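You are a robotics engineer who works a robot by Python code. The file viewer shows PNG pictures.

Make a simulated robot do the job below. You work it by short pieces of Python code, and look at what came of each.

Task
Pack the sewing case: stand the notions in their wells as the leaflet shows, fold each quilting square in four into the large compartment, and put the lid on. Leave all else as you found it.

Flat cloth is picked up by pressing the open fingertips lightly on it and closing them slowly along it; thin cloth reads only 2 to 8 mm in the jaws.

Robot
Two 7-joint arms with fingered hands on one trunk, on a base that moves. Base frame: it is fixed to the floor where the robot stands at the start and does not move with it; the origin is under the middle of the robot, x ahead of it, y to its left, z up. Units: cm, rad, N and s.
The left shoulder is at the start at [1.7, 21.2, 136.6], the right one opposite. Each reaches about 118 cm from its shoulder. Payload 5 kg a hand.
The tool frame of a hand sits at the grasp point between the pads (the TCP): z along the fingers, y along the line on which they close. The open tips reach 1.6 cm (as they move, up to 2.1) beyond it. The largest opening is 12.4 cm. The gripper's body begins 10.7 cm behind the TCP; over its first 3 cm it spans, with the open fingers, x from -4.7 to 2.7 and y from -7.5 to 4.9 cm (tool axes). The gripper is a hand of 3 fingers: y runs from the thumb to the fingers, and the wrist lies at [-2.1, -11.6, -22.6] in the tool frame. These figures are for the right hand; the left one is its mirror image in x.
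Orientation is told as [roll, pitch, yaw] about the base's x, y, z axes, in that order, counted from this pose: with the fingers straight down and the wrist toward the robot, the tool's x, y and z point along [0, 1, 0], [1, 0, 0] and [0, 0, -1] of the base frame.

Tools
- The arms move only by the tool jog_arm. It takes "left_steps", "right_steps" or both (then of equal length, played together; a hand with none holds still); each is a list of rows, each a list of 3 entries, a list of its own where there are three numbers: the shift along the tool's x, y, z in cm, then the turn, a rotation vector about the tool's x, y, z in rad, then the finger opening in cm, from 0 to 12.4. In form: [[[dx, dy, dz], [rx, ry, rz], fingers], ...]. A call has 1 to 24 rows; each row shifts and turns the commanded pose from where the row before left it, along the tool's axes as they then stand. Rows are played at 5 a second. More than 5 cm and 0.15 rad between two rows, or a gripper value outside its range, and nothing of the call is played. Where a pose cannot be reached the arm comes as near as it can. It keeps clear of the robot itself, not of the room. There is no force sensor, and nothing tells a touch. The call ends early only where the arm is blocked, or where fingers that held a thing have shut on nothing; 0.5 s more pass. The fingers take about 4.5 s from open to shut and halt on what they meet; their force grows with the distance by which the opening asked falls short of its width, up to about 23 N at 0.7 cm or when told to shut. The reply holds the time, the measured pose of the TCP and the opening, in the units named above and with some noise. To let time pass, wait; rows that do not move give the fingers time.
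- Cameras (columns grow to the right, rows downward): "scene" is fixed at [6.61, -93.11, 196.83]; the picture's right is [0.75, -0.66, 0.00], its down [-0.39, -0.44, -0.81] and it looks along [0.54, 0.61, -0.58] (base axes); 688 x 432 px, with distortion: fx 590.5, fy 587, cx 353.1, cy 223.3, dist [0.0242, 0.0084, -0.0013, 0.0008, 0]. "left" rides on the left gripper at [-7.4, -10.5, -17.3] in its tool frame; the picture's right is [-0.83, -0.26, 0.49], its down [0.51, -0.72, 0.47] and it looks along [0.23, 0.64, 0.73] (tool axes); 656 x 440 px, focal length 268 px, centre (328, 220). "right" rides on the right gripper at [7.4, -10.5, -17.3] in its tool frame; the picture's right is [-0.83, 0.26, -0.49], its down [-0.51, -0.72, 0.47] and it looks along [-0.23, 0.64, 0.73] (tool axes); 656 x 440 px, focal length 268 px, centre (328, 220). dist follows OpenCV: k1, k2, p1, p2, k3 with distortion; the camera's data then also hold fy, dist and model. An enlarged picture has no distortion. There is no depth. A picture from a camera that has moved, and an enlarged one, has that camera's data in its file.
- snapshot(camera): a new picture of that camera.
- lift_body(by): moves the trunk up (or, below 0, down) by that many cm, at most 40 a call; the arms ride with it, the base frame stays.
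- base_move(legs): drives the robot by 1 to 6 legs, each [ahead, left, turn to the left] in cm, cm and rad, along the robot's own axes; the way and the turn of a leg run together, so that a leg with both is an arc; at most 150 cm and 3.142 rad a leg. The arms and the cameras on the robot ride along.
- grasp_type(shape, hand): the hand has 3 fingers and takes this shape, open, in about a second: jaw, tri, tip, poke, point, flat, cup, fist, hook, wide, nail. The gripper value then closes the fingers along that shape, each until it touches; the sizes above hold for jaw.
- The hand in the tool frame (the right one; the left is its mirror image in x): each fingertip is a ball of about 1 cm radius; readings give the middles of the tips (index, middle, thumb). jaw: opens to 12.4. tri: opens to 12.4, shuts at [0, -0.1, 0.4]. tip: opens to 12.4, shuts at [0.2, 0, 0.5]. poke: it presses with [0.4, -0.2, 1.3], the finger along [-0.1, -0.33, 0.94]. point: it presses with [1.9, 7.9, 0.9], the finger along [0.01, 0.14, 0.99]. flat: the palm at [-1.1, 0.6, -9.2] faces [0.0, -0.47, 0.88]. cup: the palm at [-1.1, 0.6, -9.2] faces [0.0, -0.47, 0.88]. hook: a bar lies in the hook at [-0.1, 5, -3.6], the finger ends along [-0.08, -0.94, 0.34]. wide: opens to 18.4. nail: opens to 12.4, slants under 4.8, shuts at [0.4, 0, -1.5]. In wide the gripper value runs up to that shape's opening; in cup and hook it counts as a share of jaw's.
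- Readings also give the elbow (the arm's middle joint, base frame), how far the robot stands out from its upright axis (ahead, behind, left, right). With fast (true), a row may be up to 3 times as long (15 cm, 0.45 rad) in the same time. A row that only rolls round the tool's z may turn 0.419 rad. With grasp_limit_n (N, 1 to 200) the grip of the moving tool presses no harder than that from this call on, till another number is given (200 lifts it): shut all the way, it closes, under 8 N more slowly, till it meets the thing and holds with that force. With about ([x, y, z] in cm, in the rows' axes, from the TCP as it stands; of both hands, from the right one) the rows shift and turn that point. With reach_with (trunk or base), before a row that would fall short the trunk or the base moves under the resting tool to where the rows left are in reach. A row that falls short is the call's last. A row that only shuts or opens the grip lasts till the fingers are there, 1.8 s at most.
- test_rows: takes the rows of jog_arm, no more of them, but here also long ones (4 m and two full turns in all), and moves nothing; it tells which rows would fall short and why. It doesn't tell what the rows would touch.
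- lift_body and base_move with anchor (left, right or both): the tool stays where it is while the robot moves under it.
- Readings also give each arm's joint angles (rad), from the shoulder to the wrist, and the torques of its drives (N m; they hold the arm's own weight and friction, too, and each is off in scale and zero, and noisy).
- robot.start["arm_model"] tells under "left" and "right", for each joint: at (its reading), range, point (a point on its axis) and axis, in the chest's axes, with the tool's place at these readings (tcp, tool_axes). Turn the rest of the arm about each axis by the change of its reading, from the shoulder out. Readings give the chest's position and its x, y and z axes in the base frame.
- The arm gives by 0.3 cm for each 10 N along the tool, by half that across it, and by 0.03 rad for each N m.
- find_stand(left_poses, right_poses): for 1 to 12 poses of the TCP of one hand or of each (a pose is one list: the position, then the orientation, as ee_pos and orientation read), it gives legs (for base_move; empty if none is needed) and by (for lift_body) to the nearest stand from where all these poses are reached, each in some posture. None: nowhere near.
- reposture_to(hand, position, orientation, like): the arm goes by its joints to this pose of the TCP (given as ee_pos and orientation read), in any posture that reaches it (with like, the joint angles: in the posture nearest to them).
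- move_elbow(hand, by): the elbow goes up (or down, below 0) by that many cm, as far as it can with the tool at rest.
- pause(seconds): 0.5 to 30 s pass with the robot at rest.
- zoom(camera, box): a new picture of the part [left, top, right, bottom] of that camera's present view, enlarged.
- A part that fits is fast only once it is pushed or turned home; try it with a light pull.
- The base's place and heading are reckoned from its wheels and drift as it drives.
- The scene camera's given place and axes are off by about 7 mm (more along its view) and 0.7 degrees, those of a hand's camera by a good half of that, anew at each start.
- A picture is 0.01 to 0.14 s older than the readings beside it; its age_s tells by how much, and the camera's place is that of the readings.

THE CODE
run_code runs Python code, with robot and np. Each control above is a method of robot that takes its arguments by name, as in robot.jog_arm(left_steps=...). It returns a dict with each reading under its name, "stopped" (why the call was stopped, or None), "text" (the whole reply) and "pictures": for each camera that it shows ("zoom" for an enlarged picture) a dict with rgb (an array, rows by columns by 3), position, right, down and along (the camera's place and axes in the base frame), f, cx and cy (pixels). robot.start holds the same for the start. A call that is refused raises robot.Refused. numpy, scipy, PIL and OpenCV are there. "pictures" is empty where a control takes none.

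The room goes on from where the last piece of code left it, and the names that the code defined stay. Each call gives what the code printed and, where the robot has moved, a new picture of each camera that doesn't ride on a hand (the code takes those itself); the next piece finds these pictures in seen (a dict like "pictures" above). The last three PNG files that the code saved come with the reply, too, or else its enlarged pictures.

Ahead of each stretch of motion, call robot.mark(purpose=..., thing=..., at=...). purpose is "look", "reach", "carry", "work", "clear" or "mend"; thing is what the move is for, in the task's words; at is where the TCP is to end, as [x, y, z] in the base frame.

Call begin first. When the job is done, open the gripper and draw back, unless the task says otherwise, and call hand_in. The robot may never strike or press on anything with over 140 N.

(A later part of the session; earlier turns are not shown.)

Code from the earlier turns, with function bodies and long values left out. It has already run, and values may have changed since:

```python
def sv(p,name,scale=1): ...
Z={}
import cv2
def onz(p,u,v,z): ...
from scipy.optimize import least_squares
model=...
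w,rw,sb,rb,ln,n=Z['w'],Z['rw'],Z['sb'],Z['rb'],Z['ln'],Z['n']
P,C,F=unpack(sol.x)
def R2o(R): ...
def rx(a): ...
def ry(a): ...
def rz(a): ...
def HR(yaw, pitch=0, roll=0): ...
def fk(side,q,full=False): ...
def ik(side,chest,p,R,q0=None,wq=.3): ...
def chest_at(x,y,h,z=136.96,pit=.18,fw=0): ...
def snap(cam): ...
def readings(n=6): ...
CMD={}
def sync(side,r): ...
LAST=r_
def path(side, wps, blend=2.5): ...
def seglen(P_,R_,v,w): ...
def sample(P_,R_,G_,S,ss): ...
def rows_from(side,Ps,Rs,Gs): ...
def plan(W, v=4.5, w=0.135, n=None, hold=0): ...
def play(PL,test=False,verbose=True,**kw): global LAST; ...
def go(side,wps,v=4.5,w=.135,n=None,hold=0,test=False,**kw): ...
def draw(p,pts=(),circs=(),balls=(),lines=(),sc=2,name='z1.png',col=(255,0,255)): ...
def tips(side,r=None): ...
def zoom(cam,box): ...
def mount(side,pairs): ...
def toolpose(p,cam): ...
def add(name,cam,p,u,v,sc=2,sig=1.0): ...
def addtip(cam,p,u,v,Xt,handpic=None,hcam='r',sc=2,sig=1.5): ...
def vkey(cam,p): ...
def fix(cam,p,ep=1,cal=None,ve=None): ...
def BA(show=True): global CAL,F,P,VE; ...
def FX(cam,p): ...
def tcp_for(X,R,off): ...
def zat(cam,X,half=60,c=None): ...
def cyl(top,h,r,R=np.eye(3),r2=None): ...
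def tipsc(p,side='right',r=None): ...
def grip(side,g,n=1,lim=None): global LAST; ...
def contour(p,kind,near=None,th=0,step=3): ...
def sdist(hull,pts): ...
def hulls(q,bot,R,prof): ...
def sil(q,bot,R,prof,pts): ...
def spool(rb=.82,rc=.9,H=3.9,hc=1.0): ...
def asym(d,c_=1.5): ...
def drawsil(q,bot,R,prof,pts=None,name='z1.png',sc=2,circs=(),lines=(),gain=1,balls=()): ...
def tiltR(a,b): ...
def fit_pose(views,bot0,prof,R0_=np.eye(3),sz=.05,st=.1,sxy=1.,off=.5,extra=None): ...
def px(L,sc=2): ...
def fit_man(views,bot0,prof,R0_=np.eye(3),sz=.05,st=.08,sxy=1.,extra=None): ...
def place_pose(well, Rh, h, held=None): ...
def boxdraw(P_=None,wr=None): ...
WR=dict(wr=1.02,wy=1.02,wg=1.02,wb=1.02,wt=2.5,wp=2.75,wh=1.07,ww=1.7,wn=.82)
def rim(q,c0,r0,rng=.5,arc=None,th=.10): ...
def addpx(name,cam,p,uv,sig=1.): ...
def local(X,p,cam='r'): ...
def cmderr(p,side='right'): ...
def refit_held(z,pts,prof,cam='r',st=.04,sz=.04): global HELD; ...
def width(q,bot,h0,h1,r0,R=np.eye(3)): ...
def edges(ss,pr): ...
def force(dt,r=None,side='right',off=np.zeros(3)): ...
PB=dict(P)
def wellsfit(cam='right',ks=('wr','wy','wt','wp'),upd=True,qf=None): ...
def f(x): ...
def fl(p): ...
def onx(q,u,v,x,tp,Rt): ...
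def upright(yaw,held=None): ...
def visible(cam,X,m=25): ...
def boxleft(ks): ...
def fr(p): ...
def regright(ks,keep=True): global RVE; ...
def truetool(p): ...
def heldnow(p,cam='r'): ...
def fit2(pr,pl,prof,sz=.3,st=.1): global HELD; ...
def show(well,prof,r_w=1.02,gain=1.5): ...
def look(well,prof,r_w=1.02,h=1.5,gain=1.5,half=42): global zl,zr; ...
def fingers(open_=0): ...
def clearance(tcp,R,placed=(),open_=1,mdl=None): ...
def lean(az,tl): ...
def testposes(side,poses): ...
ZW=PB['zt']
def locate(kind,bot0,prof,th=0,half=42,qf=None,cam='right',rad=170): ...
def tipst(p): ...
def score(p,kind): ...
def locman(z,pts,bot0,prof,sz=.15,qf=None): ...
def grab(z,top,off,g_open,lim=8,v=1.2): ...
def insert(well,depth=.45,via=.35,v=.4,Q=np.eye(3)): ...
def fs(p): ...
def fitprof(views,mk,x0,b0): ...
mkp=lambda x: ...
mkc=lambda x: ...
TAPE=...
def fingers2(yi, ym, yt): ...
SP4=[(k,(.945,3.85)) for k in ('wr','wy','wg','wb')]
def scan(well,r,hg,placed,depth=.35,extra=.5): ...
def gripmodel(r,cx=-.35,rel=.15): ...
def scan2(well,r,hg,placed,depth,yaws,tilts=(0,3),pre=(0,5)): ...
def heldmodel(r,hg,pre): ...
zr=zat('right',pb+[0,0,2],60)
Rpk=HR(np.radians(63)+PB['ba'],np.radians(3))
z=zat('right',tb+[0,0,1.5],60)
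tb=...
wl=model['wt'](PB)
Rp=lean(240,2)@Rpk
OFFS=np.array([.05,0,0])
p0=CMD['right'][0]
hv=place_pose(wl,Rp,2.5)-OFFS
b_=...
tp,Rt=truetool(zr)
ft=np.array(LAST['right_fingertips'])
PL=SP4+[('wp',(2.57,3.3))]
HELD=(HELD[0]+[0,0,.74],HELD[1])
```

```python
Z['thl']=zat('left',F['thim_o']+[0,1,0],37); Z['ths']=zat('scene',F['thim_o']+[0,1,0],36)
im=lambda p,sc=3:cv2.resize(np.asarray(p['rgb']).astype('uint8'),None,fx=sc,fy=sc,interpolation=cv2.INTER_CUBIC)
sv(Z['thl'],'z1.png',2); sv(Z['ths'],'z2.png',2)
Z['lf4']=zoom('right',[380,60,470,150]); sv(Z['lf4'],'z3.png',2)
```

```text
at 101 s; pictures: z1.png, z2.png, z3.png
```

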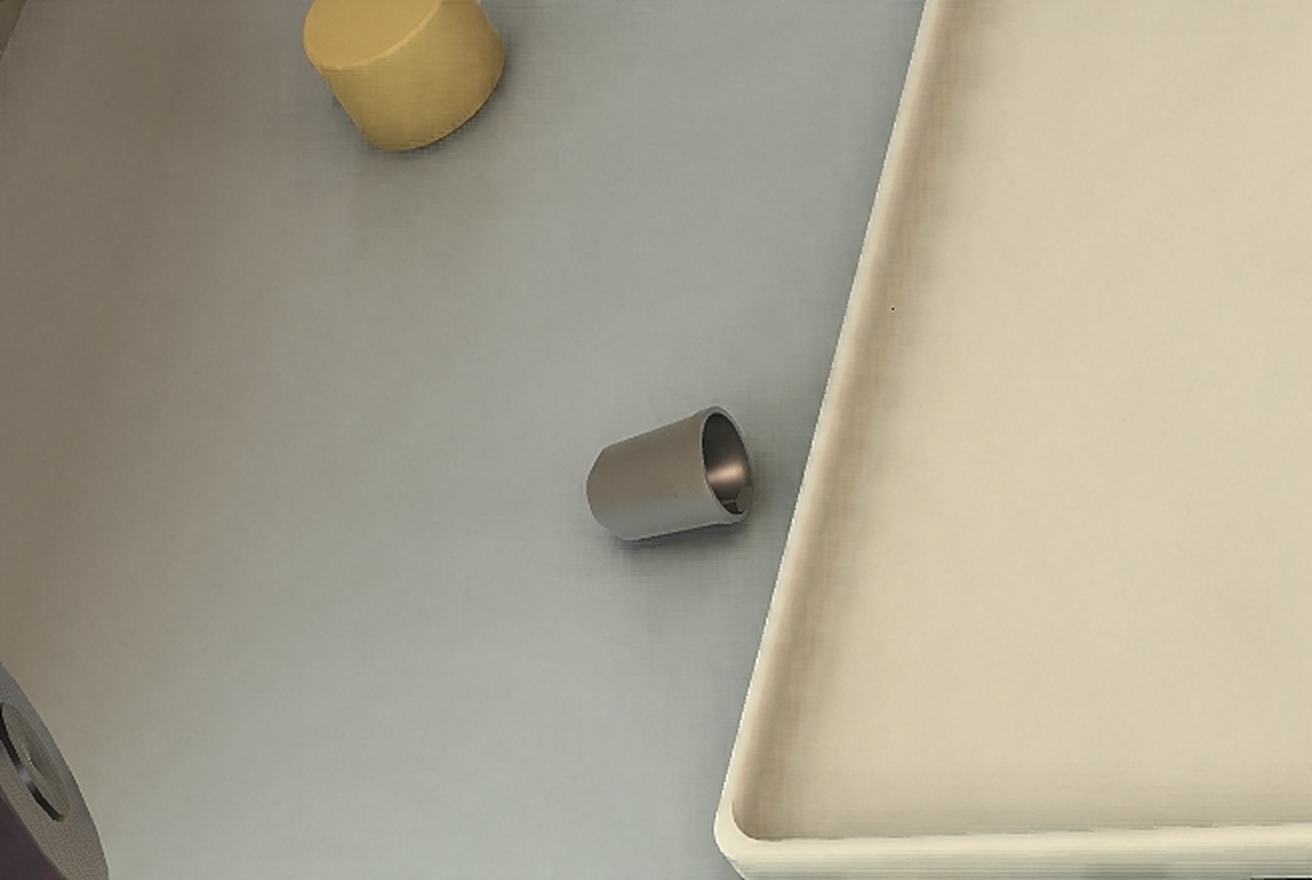

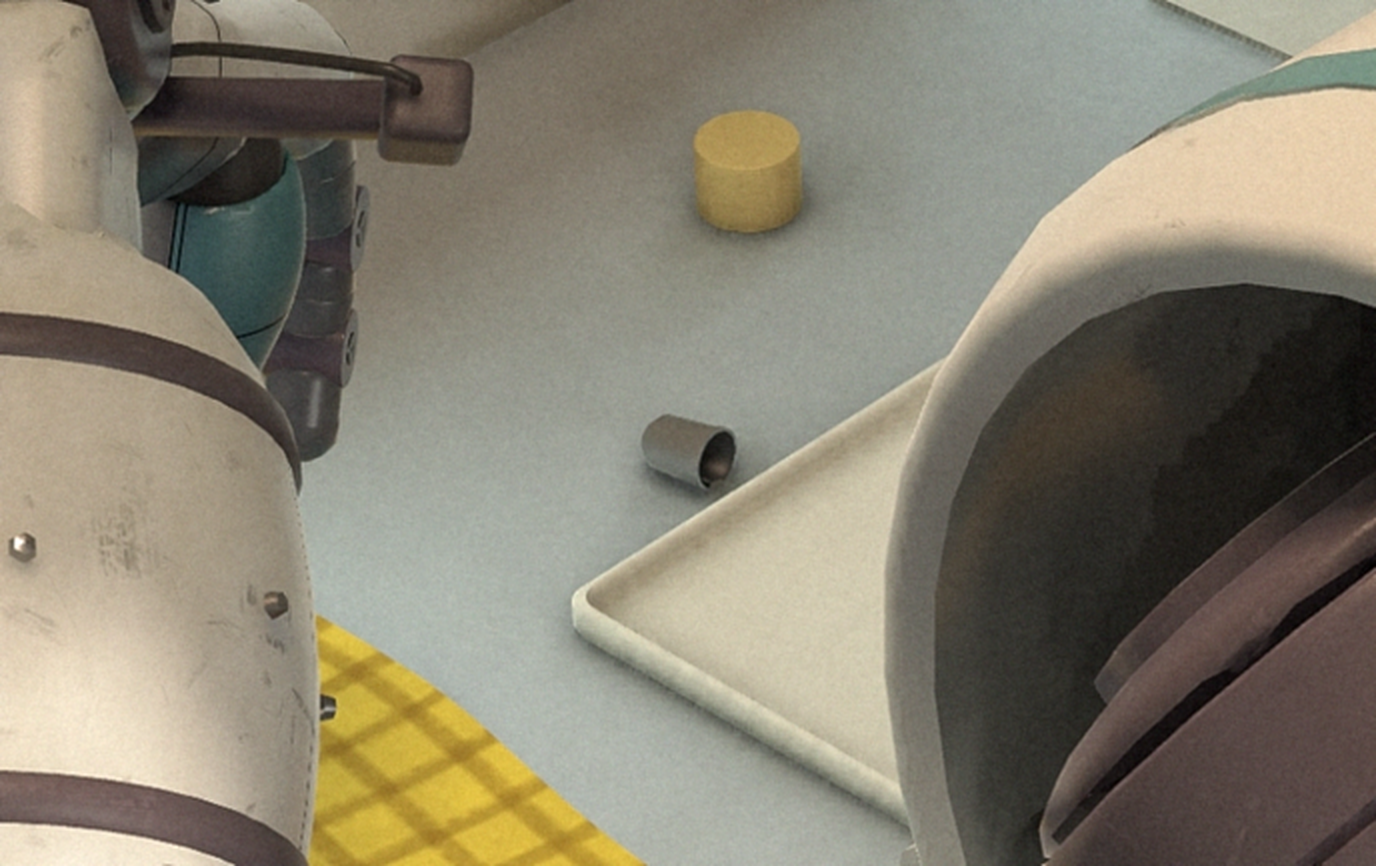

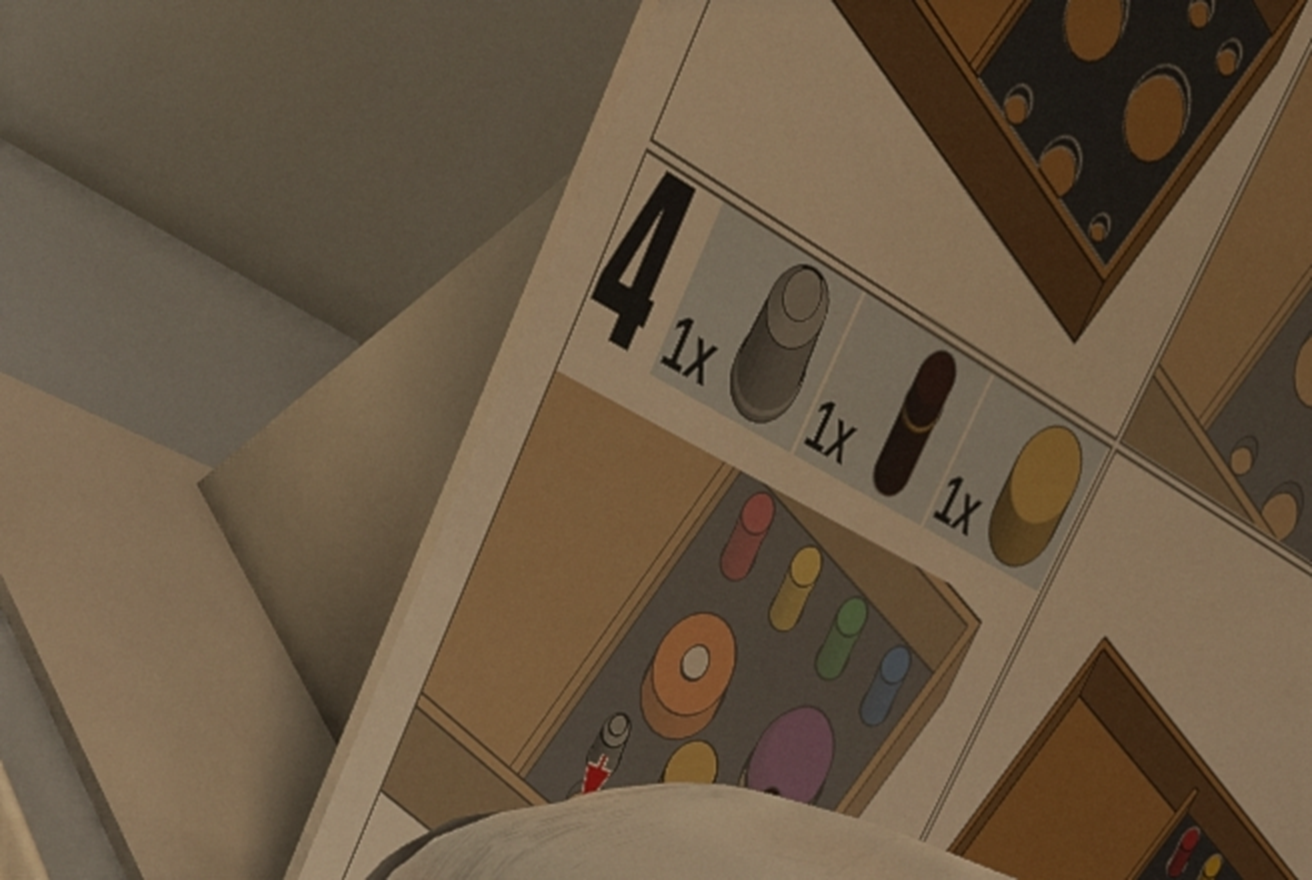

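```python
def axR(az,el):
    a=np.array([np.cos(az)*np.cos(el),np.sin(az)*np.cos(el),np.sin(el)]); e1=np.cross([0,0,1.],a); e1/=np.linalg.norm(e1); return np.array([e1,np.cross(a,e1),a]).T
mkt=lambda x:[[(0,x[0]),(.18,x[0])],[(.18,x[0]-.06),(x[1],x[2]),(x[3],x[4])]]
vs=[(fl(Z['thl']),[(712,406),(697,412),(680,420),(640,434),(606,447),(592,466),(586,490),(593,518),(612,535),(630,540),(680,531),(715,524),(735,523),(749,510),(753,480),(746,440),(732,415)]),
    (fs(n),[(553,605),(533,616),(524,635),(527,657),(560,674),(590,687),(605,685),(622,669),(629,645),(625,624),(612,618),(585,612)]),
    (fix('r',Z['h1d']),[(180,238),(160,245),(135,270),(115,288),(108,315),(190,373),(212,356),(222,325),(232,295),(228,268),(210,246)]),
    (fix('r',Z['th_r']),[(495,877),(530,805),(562,737),(605,703),(645,675),(730,680),(805,698),(828,775),(812,830),(797,877)])]
def f(x):
    R=axR(x[3],x[4]); return np.concatenate([sil(q,x[:3],R,mkt(x[5:]),px(p_)-(x[10+2*i:12+2*i]))/1.2 for i,(q,p_) in enumerate(vs)]+[x[10:]/[2,2,2,2,2,2,6,6],[(x[2]-x[5]-75.66)/.05]])
s_=least_squares(f,[102.4,36.87,76.6,1.9,-.08,.93,1.85,.72,2.25,.4]+[0]*8,loss='soft_l1'); x=s_.x; print(x,np.degrees(x[3:5]),np.sqrt(np.mean(s_.fun**2)))
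TH0=x[:3].copy(); THR=axR(x[3],x[4]); THIM=mkt(x[5:10])
drawsil(fl(Z['thl']),TH0,THR,THIM,name='z1.png',gain=1.3)
nc,NDL=fitprof([(fs(sb),[(254,706),(256,760),(258,812),(270,825),(285,828),(302,822),(310,810),(309,750),(307,703),(298,691),(281,688),(263,693)])],mkc,np.array([.7,3.85]),np.array([80.33,-.2,75.78]))
print('tray back rim',[onz(fl(Z['thl']),*px([uv])[0],ZW+1.0) for uv in [(925,0),(820,400),(717,820)]])
```

```text
[102.49  36.8   76.62   1.84  -0.07   0.96   2.05   0.79   2.38   0.46  -0.07   0.86  -0.41  -0.25   3.33   0.19  -3.3    0.79] [105.26  -4.25] 0.41983506713435426
[80.38 -0.2   0.69  3.73] 0.10534152106696498
tray back rim [array([112.11,  36.53,  76.7 ]), array([103.66,  35.47,  76.7 ]), array([95.8 , 34.36, 76.7 ])]
at 101 s; pictures: z1.png
```

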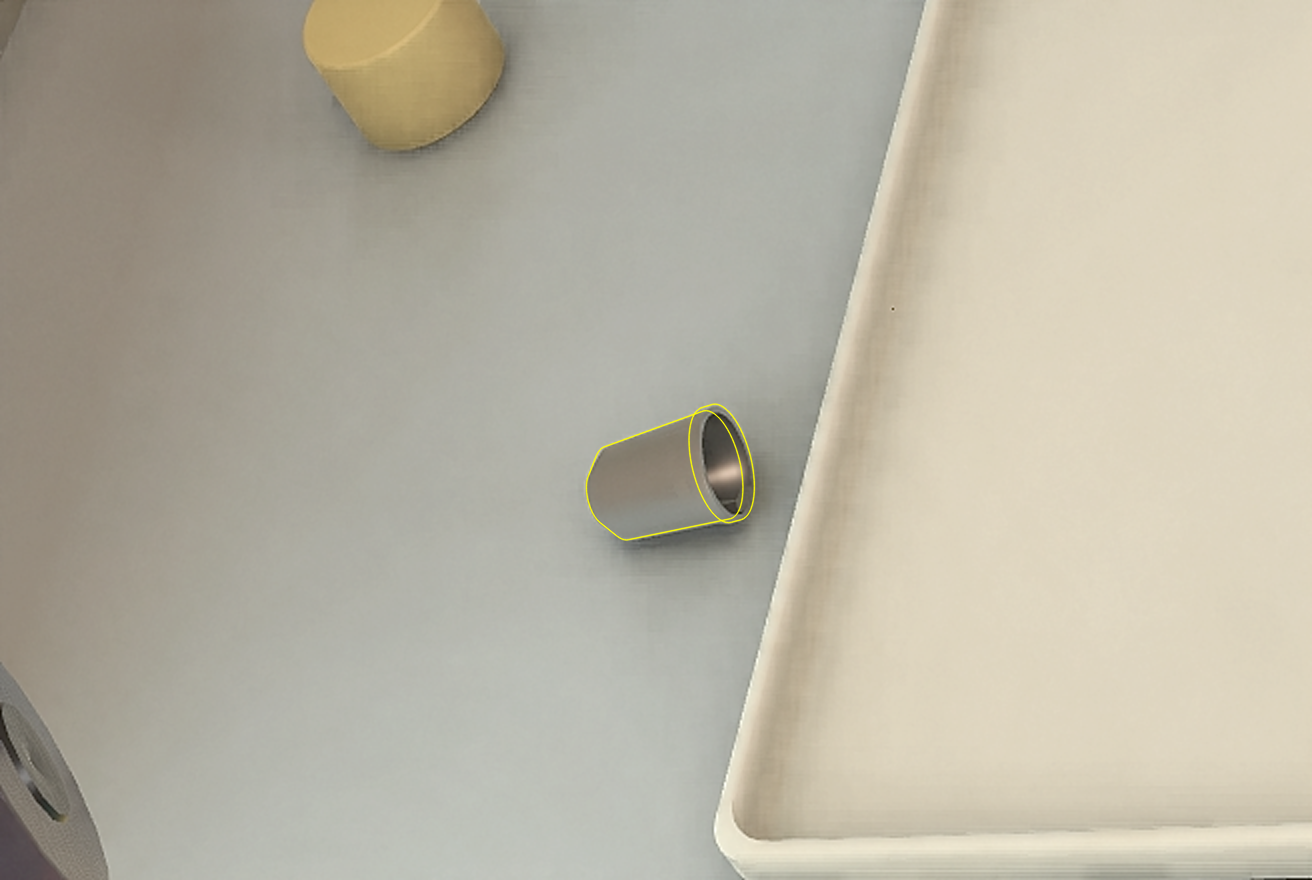

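```python
ch=(np.array(LAST['chest position']),np.array(LAST['chest axes']).T)
pin=TH0+THR[:,2]*1.5; print(pin)
def HRr(yaw,roll_deg,pitch_deg=0): return HR(np.radians(yaw),np.radians(pitch_deg),-np.radians(roll_deg))  # roll>0: hand leans to tool +x
print(HRr(15.3,30)[:,2])
for yaw,ths in ((15.3,(0,15,25,35,45)),(195.3,(0,-15,-25))):
    for th in ths:
        R=HRr(yaw,th); tcp=pin+[0,0,.3]-R@[.2,0,.45]
        print(yaw,th,'wrist',tcp+R@[-2.1,-11.6,-22.6])
        for dz_,fw in ((0,0),(10,2),(20,5)):
            c2=(ch[0]+[0,fw,-dz_],ch[1]); q,e_,el=ik('right',c2,tcp,R,[1,.2,-.3,.7,-1,-1.2,1]if yaw<90 else [1,.5,-.3,.7,1.5,-1.2,-1.5]); print('    ',dz_,e_,q,el)
R=HRr(15.3,30); tcp=pin+[0,0,.3]-R@[.2,0,.45]; p0=CMD['right'][0]
testposes('right',[(p0+[0,0,8],CMD['right'][1]),(tcp+[0,-5,8],HRr(15.3,10)),(tcp,R)])
```

```text
[102.1   38.24  76.51]
[ 0.13 -0.48 -0.87]
15.3 0 wrist [91.51 32.96 99.86]
     0 0.0 [ 0.78 -0.06  0.09  1.07 -0.73 -1.51  1.33] [ 93.59 -11.32  99.31]
     10 0.0 [ 0.76 -0.09  0.1   1.32 -0.76 -1.68  1.17] [ 92.34 -10.01  88.96]
     20 0.0 [ 0.78 -0.11  0.1   1.53 -0.82 -1.85  1.01] [91.19 -6.49 79.59]
15.3 15 wrist [89.92 38.79 99.67]
     0 0.0 [ 0.96 -0.05  0.06  0.74 -0.76 -1.63  1.29] [ 93.77  -5.02 105.28]
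     10 0.0 [ 0.9  -0.07  0.07  1.07 -0.81 -1.82  1.1 ] [92.82 -5.   93.31]
     20 0.0 [ 0.9  -0.12  0.11  1.32 -0.94 -1.96  0.89] [90.62 -2.44 83.34]
15.3 25 wrist [88.89 42.57 98.67]
     0 0.0 [ 1.22 -0.03  0.01  0.21 -0.73 -1.58  1.38] [ 93.73   1.92 115.72]
     10 0.0 [ 1.01 -0.05  0.04  0.85 -0.82 -1.88  1.08] [93.17 -1.55 97.15]
     20 0.0 [ 0.99 -0.18  0.22  1.15 -1.12 -1.96  0.8 ] [88.02 -0.12 86.66]
15.3 35 wrist [87.92 46.12 97.01]
     0 3.02 [ 1.25 -0.04  0.02  0.16 -0.76 -1.63  1.31] [ 93.44   2.44 116.89]
     10 0.0 [ 1.16 -0.04  0.01  0.53 -0.8  -1.9   1.1 ] [ 93.29   2.53 103.18]
     20 0.0 [ 1.08 -0.21  0.34  0.95 -1.3  -1.96  0.75] [86.57  2.28 90.4 ]
15.3 45 wrist [87.04 49.33 94.73]
     0 6.05 [ 1.24 -0.06  0.21  0.16 -0.99 -1.69  1.21] [ 93.13   2.32 116.72]
     10 1.76 [ 1.34 -0.09  0.57  0.16 -1.38 -1.82  1.12] [ 92.82   5.85 110.55]
     20 0.0 [ 1.2  -0.23  0.52  0.71 -1.5  -1.96  0.74] [86.33  4.99 95.  ]
195.3 0 wrist [112.68  43.52  99.86]
     0 0.7 [ 1.27  0.28 -0.71  0.16  1.4  -1.48 -2.07] [105.96   2.55 117.68]
     10 0.0 [ 1.11  0.47 -0.59  0.78  1.37 -1.65 -1.7 ] [115.35  -0.56 103.05]
     20 0.0 [ 1.08  0.58 -0.56  1.09  1.46 -1.75 -1.48] [120.29   0.33  93.69]
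195.3 -15 wrist [111.12  49.2   98.48]
     0 4.88 [ 1.29  0.26 -0.86  0.16  1.46 -1.57 -1.9 ] [104.84   2.92 118.14]
     10 0.83 [ 1.39  0.28 -1.    0.16  1.59 -1.73 -1.84] [105.19   6.37 112.19]
     20 0.0 [ 1.22  0.46 -0.62  0.77  1.41 -1.93 -1.47] [114.61   5.06  97.33]
195.3 -25 wrist [110.16  52.71  96.73]
     0 7.8 [ 1.3   0.25 -0.96  0.16  1.51 -1.63 -1.8 ] [104.25   3.04 118.24]
     10 3.73 [ 1.4   0.27 -1.17  0.16  1.72 -1.78 -1.75] [104.52   6.44 112.12]
     20 0.0 [ 1.4   0.37 -0.94  0.41  1.58 -1.96 -1.55] [109.52   8.91 103.34]
right hand would fall short: row 3 (row 3: the arm is stretched; short by 1.3 cm and 0.035 rad; the last pose is in reach with the trunk moved by -10.0 cm; with reach_with the robot looks for a place from which the rows are in reach)
right fingertips at the last pose, as now bent (base frame): [[105.2, 39.7, 76.3], [105.8, 37.7, 77.5], [98.6, 37.1, 76.9]]
at 101 s; pictures: scene
```

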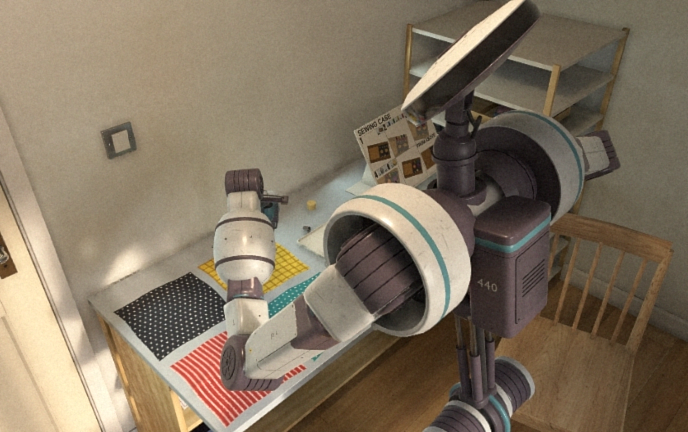

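```python
import inspect
p0,R0,g0=CMD['right']
robot.mark(purpose='clear',thing='tape',at=[115.5,11,88])
r=go('right',[(p0+np.array([0,0,3.2]),R0,g0),(np.array([115.5,11,88.]),HR(np.radians(60)),g0)],v=[1.8,3.5])
robot.mark(purpose='reach',thing='thimble',at=[102.1,38.2,76.9])
r=robot.grasp_type(shape='tip',hand='right')
sync('right',r)
print(r['text'])
pr_=snap('right'); pl_=snap('left')
sv(pr_,'a.png',2); sv(pl_,'b.png',2)
```

```text
right t 102.2 pos [115.58, 11.06, 88.04] err [0.08 0.06 0.04] rot err [-0.001, -0.002, -0.002] open 4.85 elbow [142.41, -30.6, 119.3] chest z 137.04
{"right joints allow a turn about the tool's z of": [1.571, -4.363]}
t: 103.1
left_ee_pos: [78.07, 22.1, 95.88]
left_orientation: [0.004, 0.0, 0.756]
left_opening: 5.0
left_shape: jaw
left_fingertips: [[-0.85, 3.42, 0.52], [1.41, 3.54, 0.44], [-0.05, -3.64, 0.44]]
left_joint angles: [0.747, 0.206, -0.579, 1.766, 0.646, -1.471, -0.161]
left_joint torques: [25.85, -2.28, 10.97, 11.26, 0.43, 0.88, 0.02]
left_elbow: [46.39, -17.39, 98.51]
right_ee_pos: [115.57, 11.05, 88.0]
right_orientation: [-0.002, -0.002, 1.047]
right_opening: 11.85
right_shape: tip
right_fingertips: [[0.08, 7.14, 0.31], [-1.31, -0.34, -5.43], [0.07, -7.09, 0.31]]
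right_joint angles: [0.375, 1.223, -0.658, 2.152, 0.38, -1.335, 1.518]
right_joint torques: [14.21, 28.99, 20.18, 8.73, -0.95, 0.23, 0.59]
right_elbow: [142.41, -30.6, 119.3]
trunk travel left (down, up): [-54.9, 1.5]
robot x, y, heading: [77.89, -44.78, 1.665]
stands out: [74.0, 26.0, 37.0, 75.0]
chest position: [77.96, -44.73, 137.04]
chest axes: [[-0.0858, 0.9807, -0.1758], [-0.9962, -0.0872, 0.0], [-0.0153, 0.1752, 0.9844]]
at 103 s; pictures: scene, a.png, b.png
```

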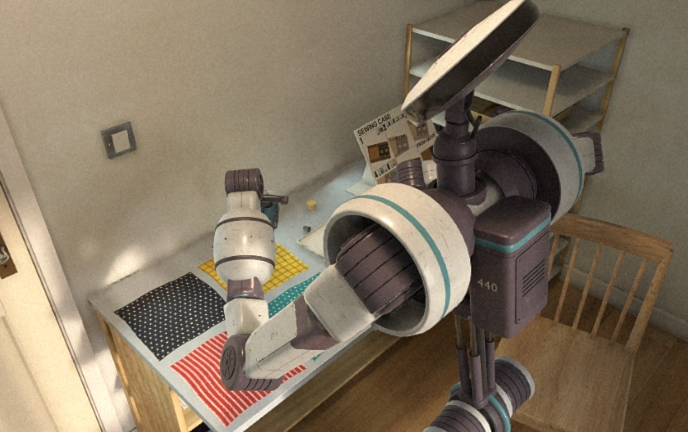

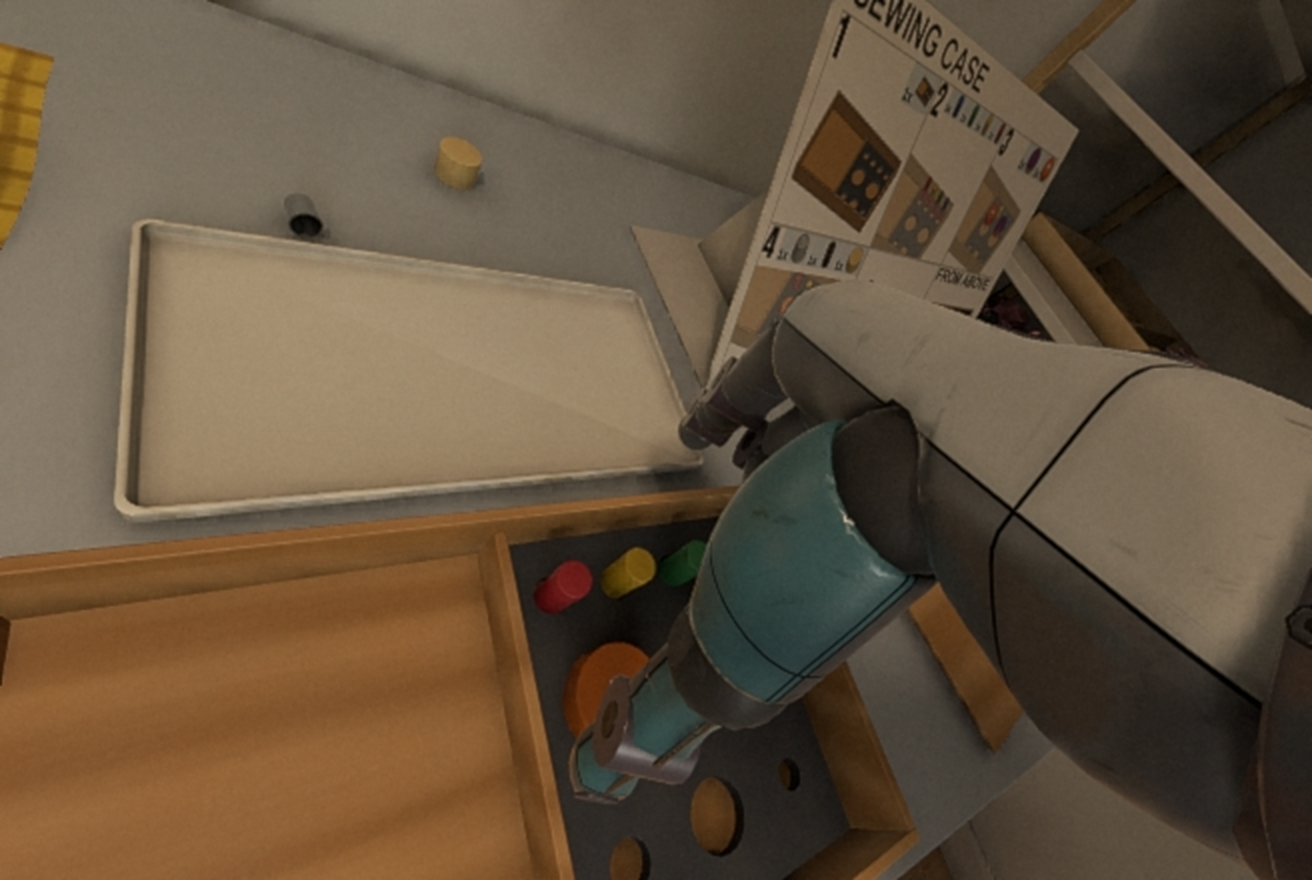

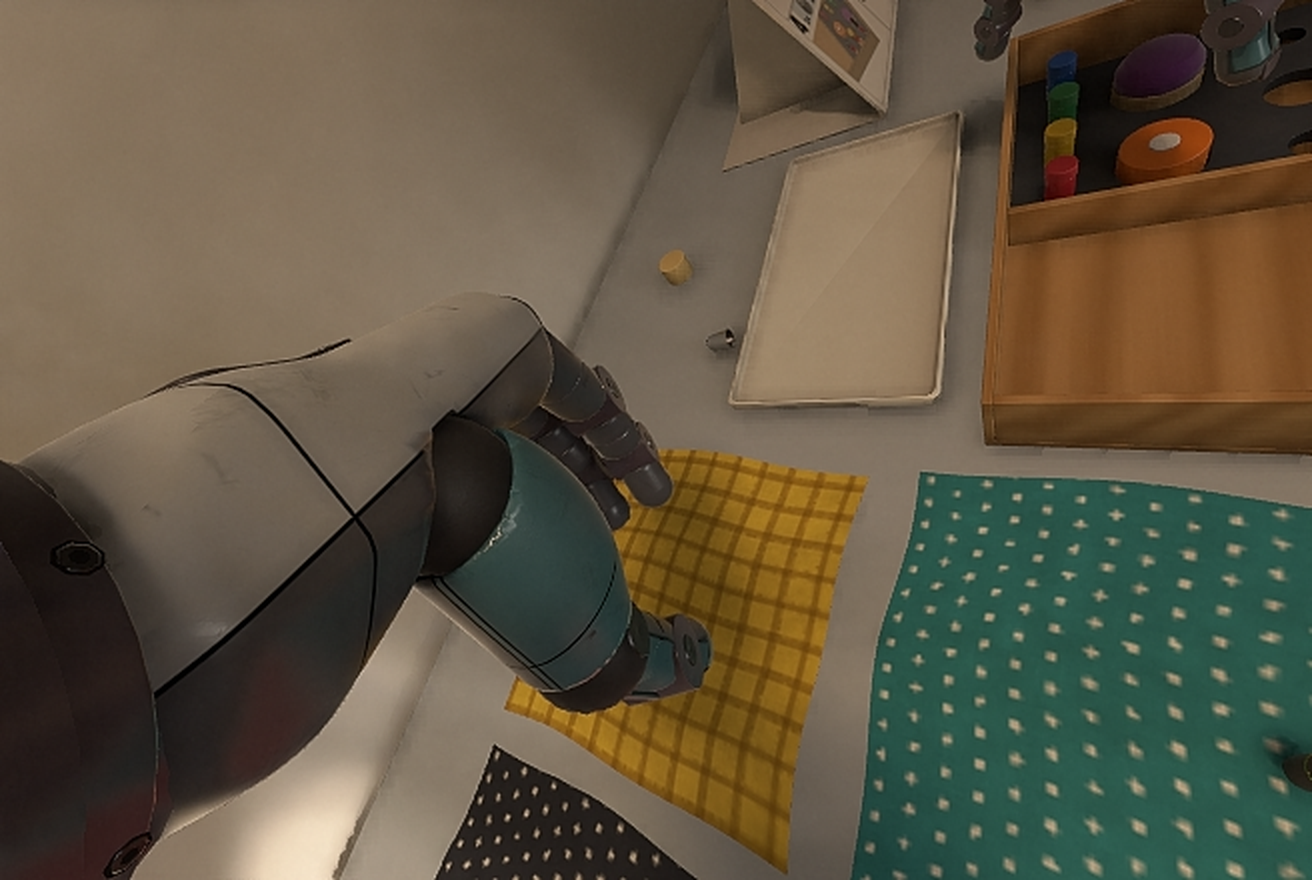

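```python
z=zoom('right',[325,185,405,265]); sv(z,'a.png',2)
print(z['rgb'].shape)
q=fix('r',z)
# lines through tool frame for reference
tp=toolpose(z,'r')
print(tp)
z2=zoom('left',[470,0,656,125]); sv(z2,'b.png',2)
```

```text
(440, 656, 3)
(array([115.55,  11.01,  88.  ]), array([[-0.87,  0.5 ,  0.  ],
       [ 0.5 ,  0.87,  0.  ],
       [-0.  ,  0.  , -1.  ]]))
at 103 s; pictures: a.png, b.png
```

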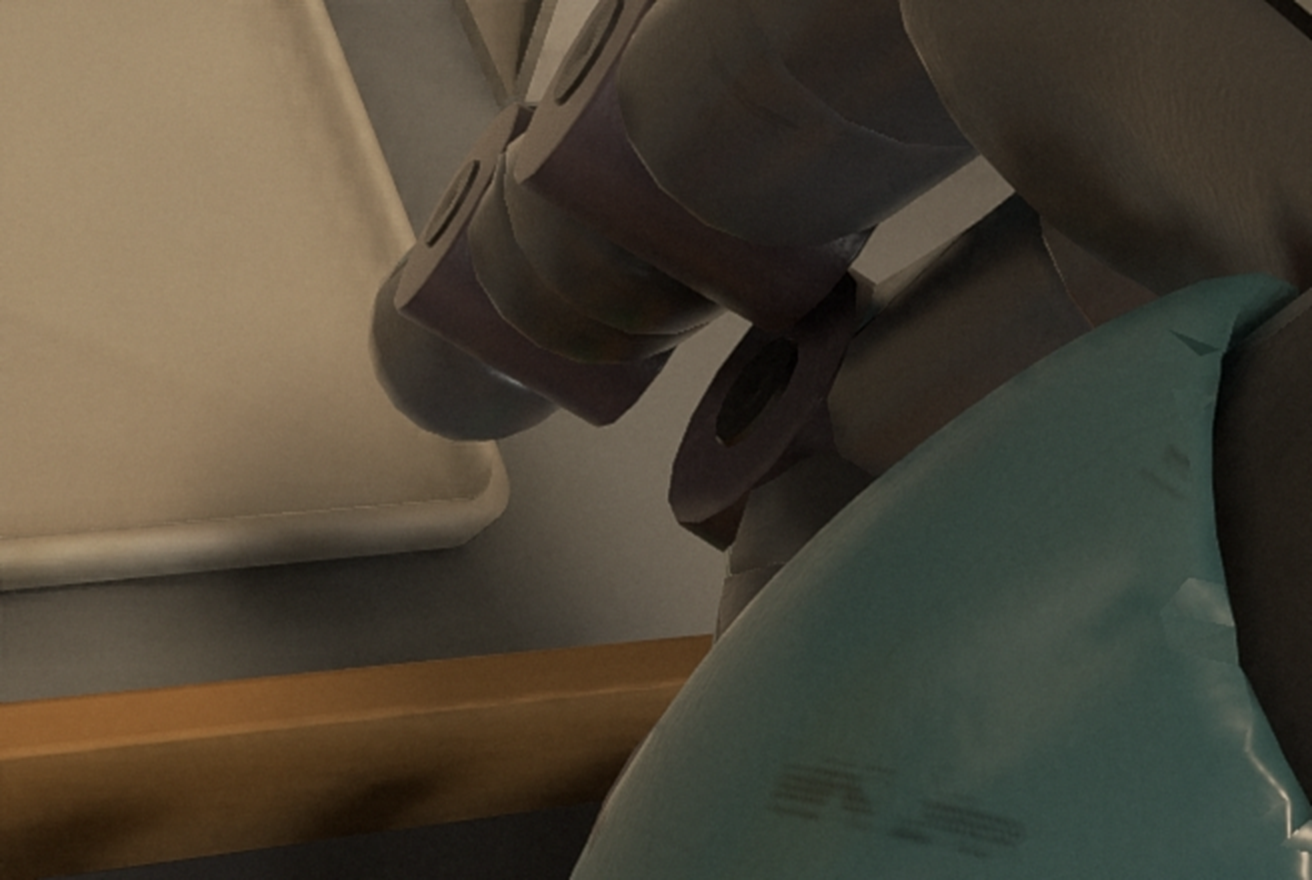

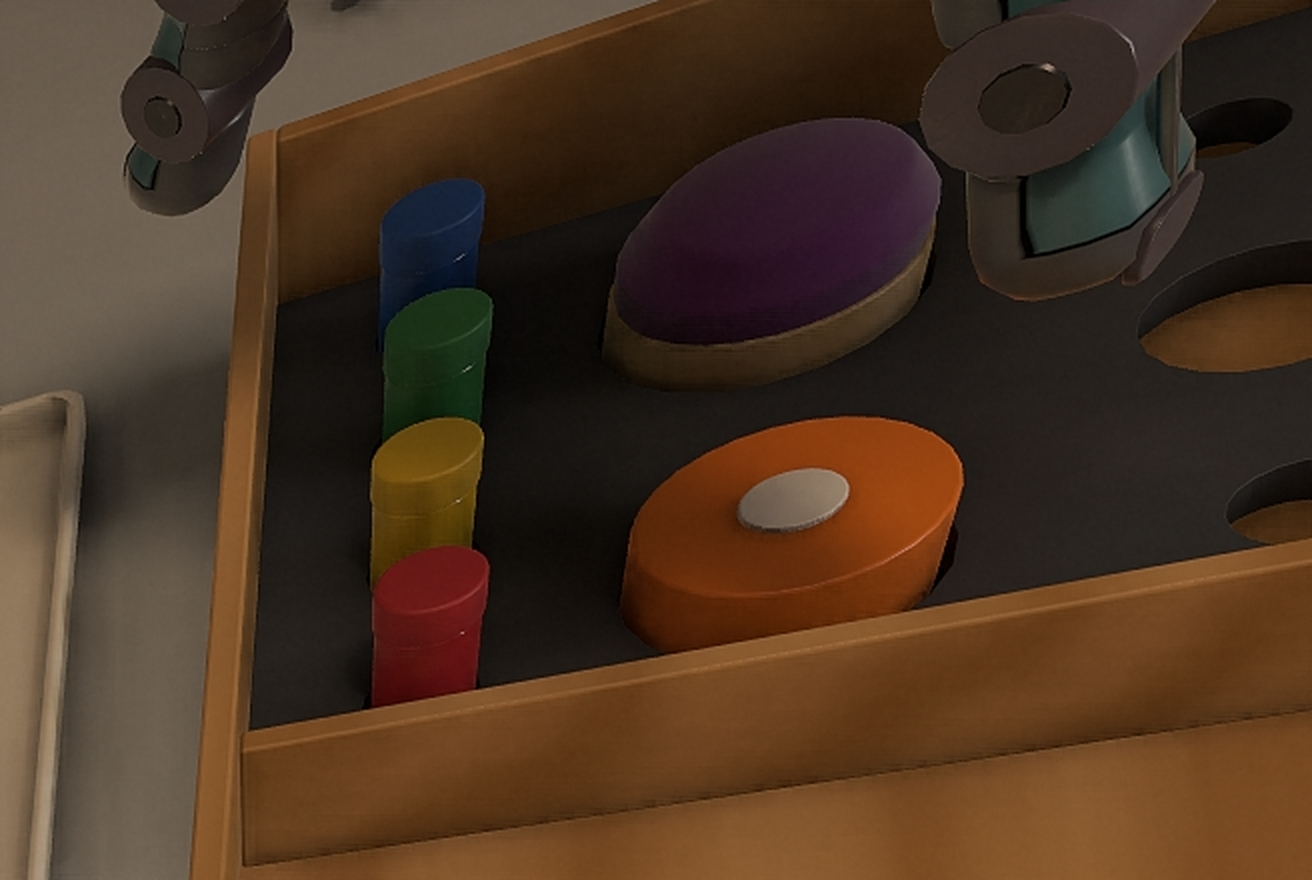

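```python
ax=THR[:,2]; print(TH0,ax)
Pp=TH0+ax*1.45; Pp[2]=76.87
for th in (20,24,27,30):
    Rt=HRr(15.3,th)
    tcp=Pp-Rt@np.array([0.15,0,0.5])
    print(th,tcp.round(2))
    print(testposes('right',[(tcp+np.array([0,0,3]),Rt),(tcp,Rt)]))
for th in (-55,-62,-68):
    Rt=HRr(15.3,th)
    tcp=np.array([101.5,42,77.3])-Rt@np.array([0.15,0,0.5])
    print(th,testposes('right',[(tcp+np.array([0,0,3]),HRr(15.3,0)),(tcp,Rt)]))
```

```text
[102.49  36.8   76.62] [-0.26  0.96 -0.07]
20 [102.1   38.22  77.39]
every row is in reach
right fingertips at the last pose, as now bent (base frame): [[109.0, 40.0, 77.0], [101.6, 38.7, 82.9], [95.3, 36.2, 77.1]]
None
24 [102.09  38.26  77.39]
every row is in reach
right fingertips at the last pose, as now bent (base frame): [[109.0, 40.1, 77.0], [101.5, 39.1, 82.9], [95.3, 36.2, 77.1]]
None
27 [102.08  38.28  77.38]
right hand would fall short: row 2 (row 2: the arm is stretched; short by 1.5 cm and 0.0 rad; the last pose is in reach with the trunk moved by -10.0 cm; with reach_with the robot looks for a place from which the rows are in reach)
right fingertips at the last pose, as now bent (base frame): [[109.0, 40.1, 77.0], [101.4, 39.4, 82.8], [95.3, 36.3, 77.1]]
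None
30 [102.08  38.31  77.38]
right hand would fall short: row 1, 2 (row 1: the arm is stretched; short by 0.5 cm and 0.017 rad; the last pose is in reach with the trunk moved by -10.0 cm; with reach_with the robot looks for a place from which the rows are in reach)
right fingertips at the last pose, as now bent (base frame): [[109.0, 40.1, 77.0], [101.3, 39.7, 82.7], [95.3, 36.3, 77.1]]
None
every row is in reach
right fingertips at the last pose, as now bent (base frame): [[108.5, 43.6, 77.3], [102.7, 36.3, 79.5], [94.8, 39.9, 77.2]]
-55 None
every row is in reach
right fingertips at the last pose, as now bent (base frame): [[108.5, 43.6, 77.3], [102.7, 36.1, 78.8], [94.8, 39.9, 77.2]]
-62 None
every row is in reach
right fingertips at the last pose, as now bent (base frame): [[108.5, 43.6, 77.2], [102.8, 36.0, 78.1], [94.8, 39.9, 77.2]]
-68 None
at 103 s; pictures: scene
```

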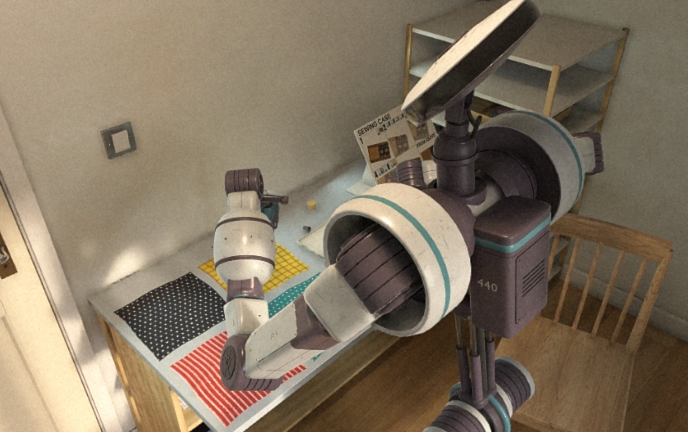

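```python
Rt=HRr(15.3,22)
tcp=Pp-Rt@np.array([0.15,0,0.5])
robot.mark(purpose='reach',thing='thimble',at=tcp.round(1).tolist())
wps=[(np.array([106.5,29,86.]),HRr(28,13),5.0),(tcp+np.array([0,0,2.8]),Rt,3.2)]
go('right',wps,v=[3.0,2.0],test=True)
r=go('right',wps,v=[3.0,2.0],hold=1)
print(r['right_fingertips'],r['right_joint angles'])
zr=zat('right',Pp+np.array([0,0,1.2]),half=45); sv(zr,'a.png',2)
zl=zat('left',Pp+np.array([0,0,3]),half=60); sv(zl,'b.png',2)
```

```text
every row is in reach
right fingertips at the last pose, as now bent (base frame): [[109.0, 40.1, 79.8], [101.6, 39.0, 85.7], [95.3, 36.3, 79.9]]
right t 106.6 pos [102.25, 38.23, 80.19] err [ 0.15 -0.01  0.  ] rot err [-0.002, 0.001, -0.003] open 3.45 elbow [102.1, 0.29, 112.12] chest z 136.97
{"right joints allow a turn about the tool's z of": [0.175, -2.443]}
[[0.24, 2.37, 0.37], [-1.26, -0.49, -5.94], [0.06, -2.45, 0.31]] [1.161, 0.199, -0.846, 0.618, 0.161, -1.794, 1.518]
at 107 s; pictures: scene, a.png, b.png
```

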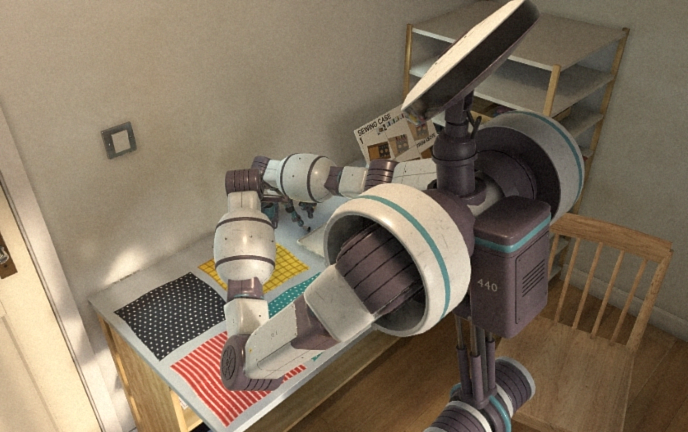

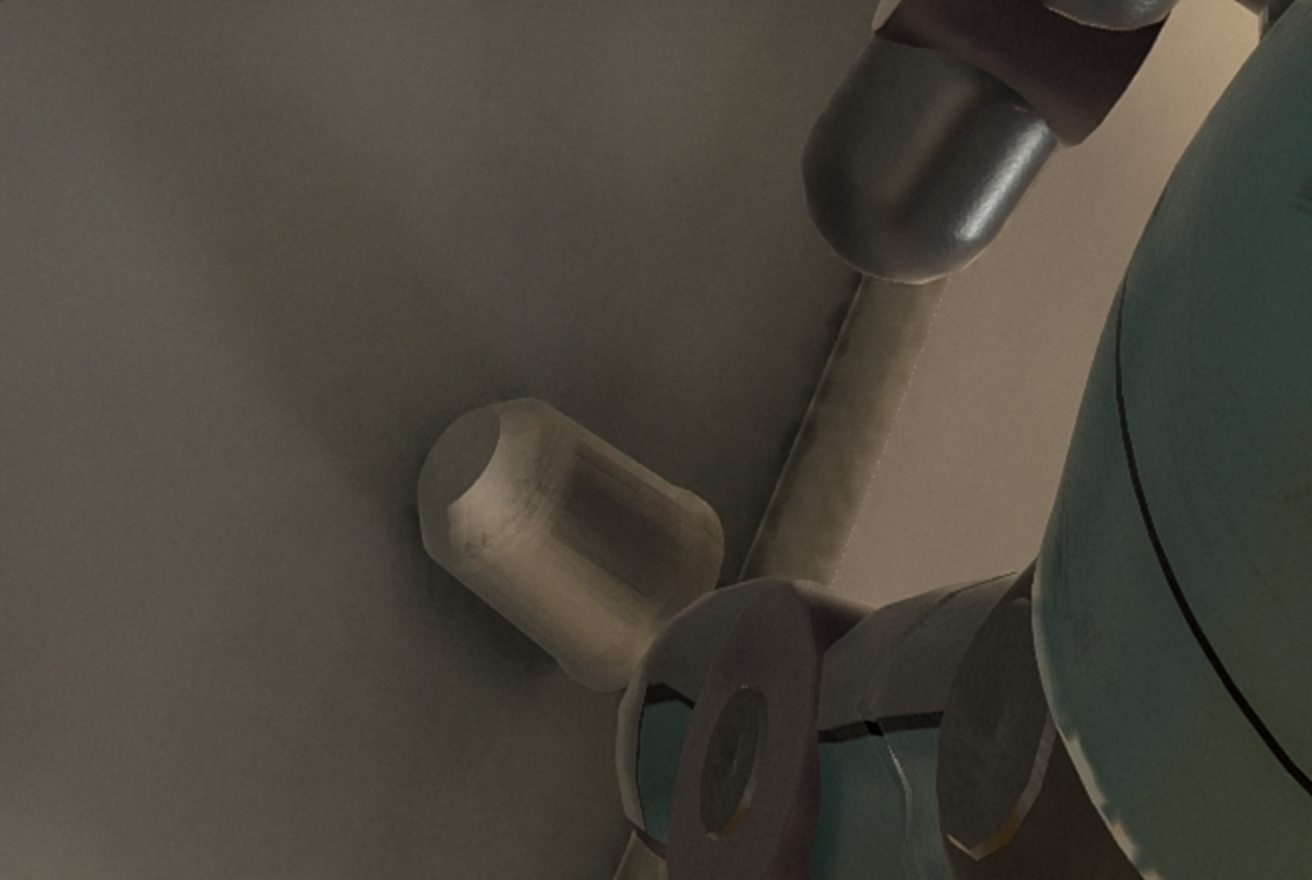

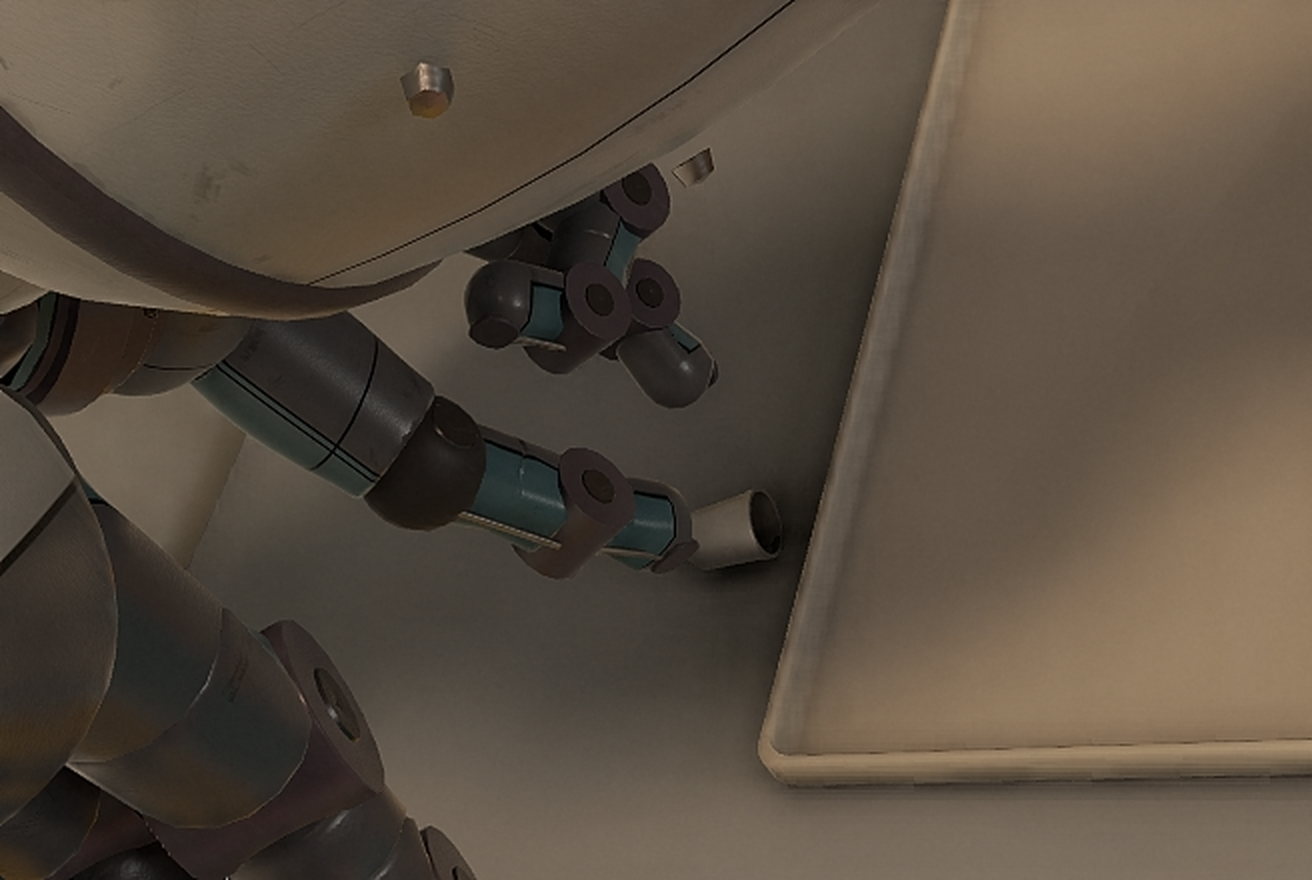

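```python
print(THIM)
q=fix('r',zr)
tp,Rr=toolpose(zr,'r')
balls=[(tp+Rr@np.array(t),1.0) for t in r['right_fingertips']]
try:
    drawsil(q,TH0,THR,THIM,name='z1.png',gain=1.5,balls=balls)
    drawsil(fl(zl),TH0,THR,THIM,name='z2.png',gain=1.5,balls=balls)
except Exception as e:
    print('err',e)
    import traceback; traceback.print_exc()
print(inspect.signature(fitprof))
```

```text
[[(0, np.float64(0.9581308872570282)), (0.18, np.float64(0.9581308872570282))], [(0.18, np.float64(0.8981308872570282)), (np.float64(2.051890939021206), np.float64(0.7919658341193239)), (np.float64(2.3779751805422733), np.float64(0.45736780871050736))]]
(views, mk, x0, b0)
at 107 s; pictures: z1.png, z2.png
```

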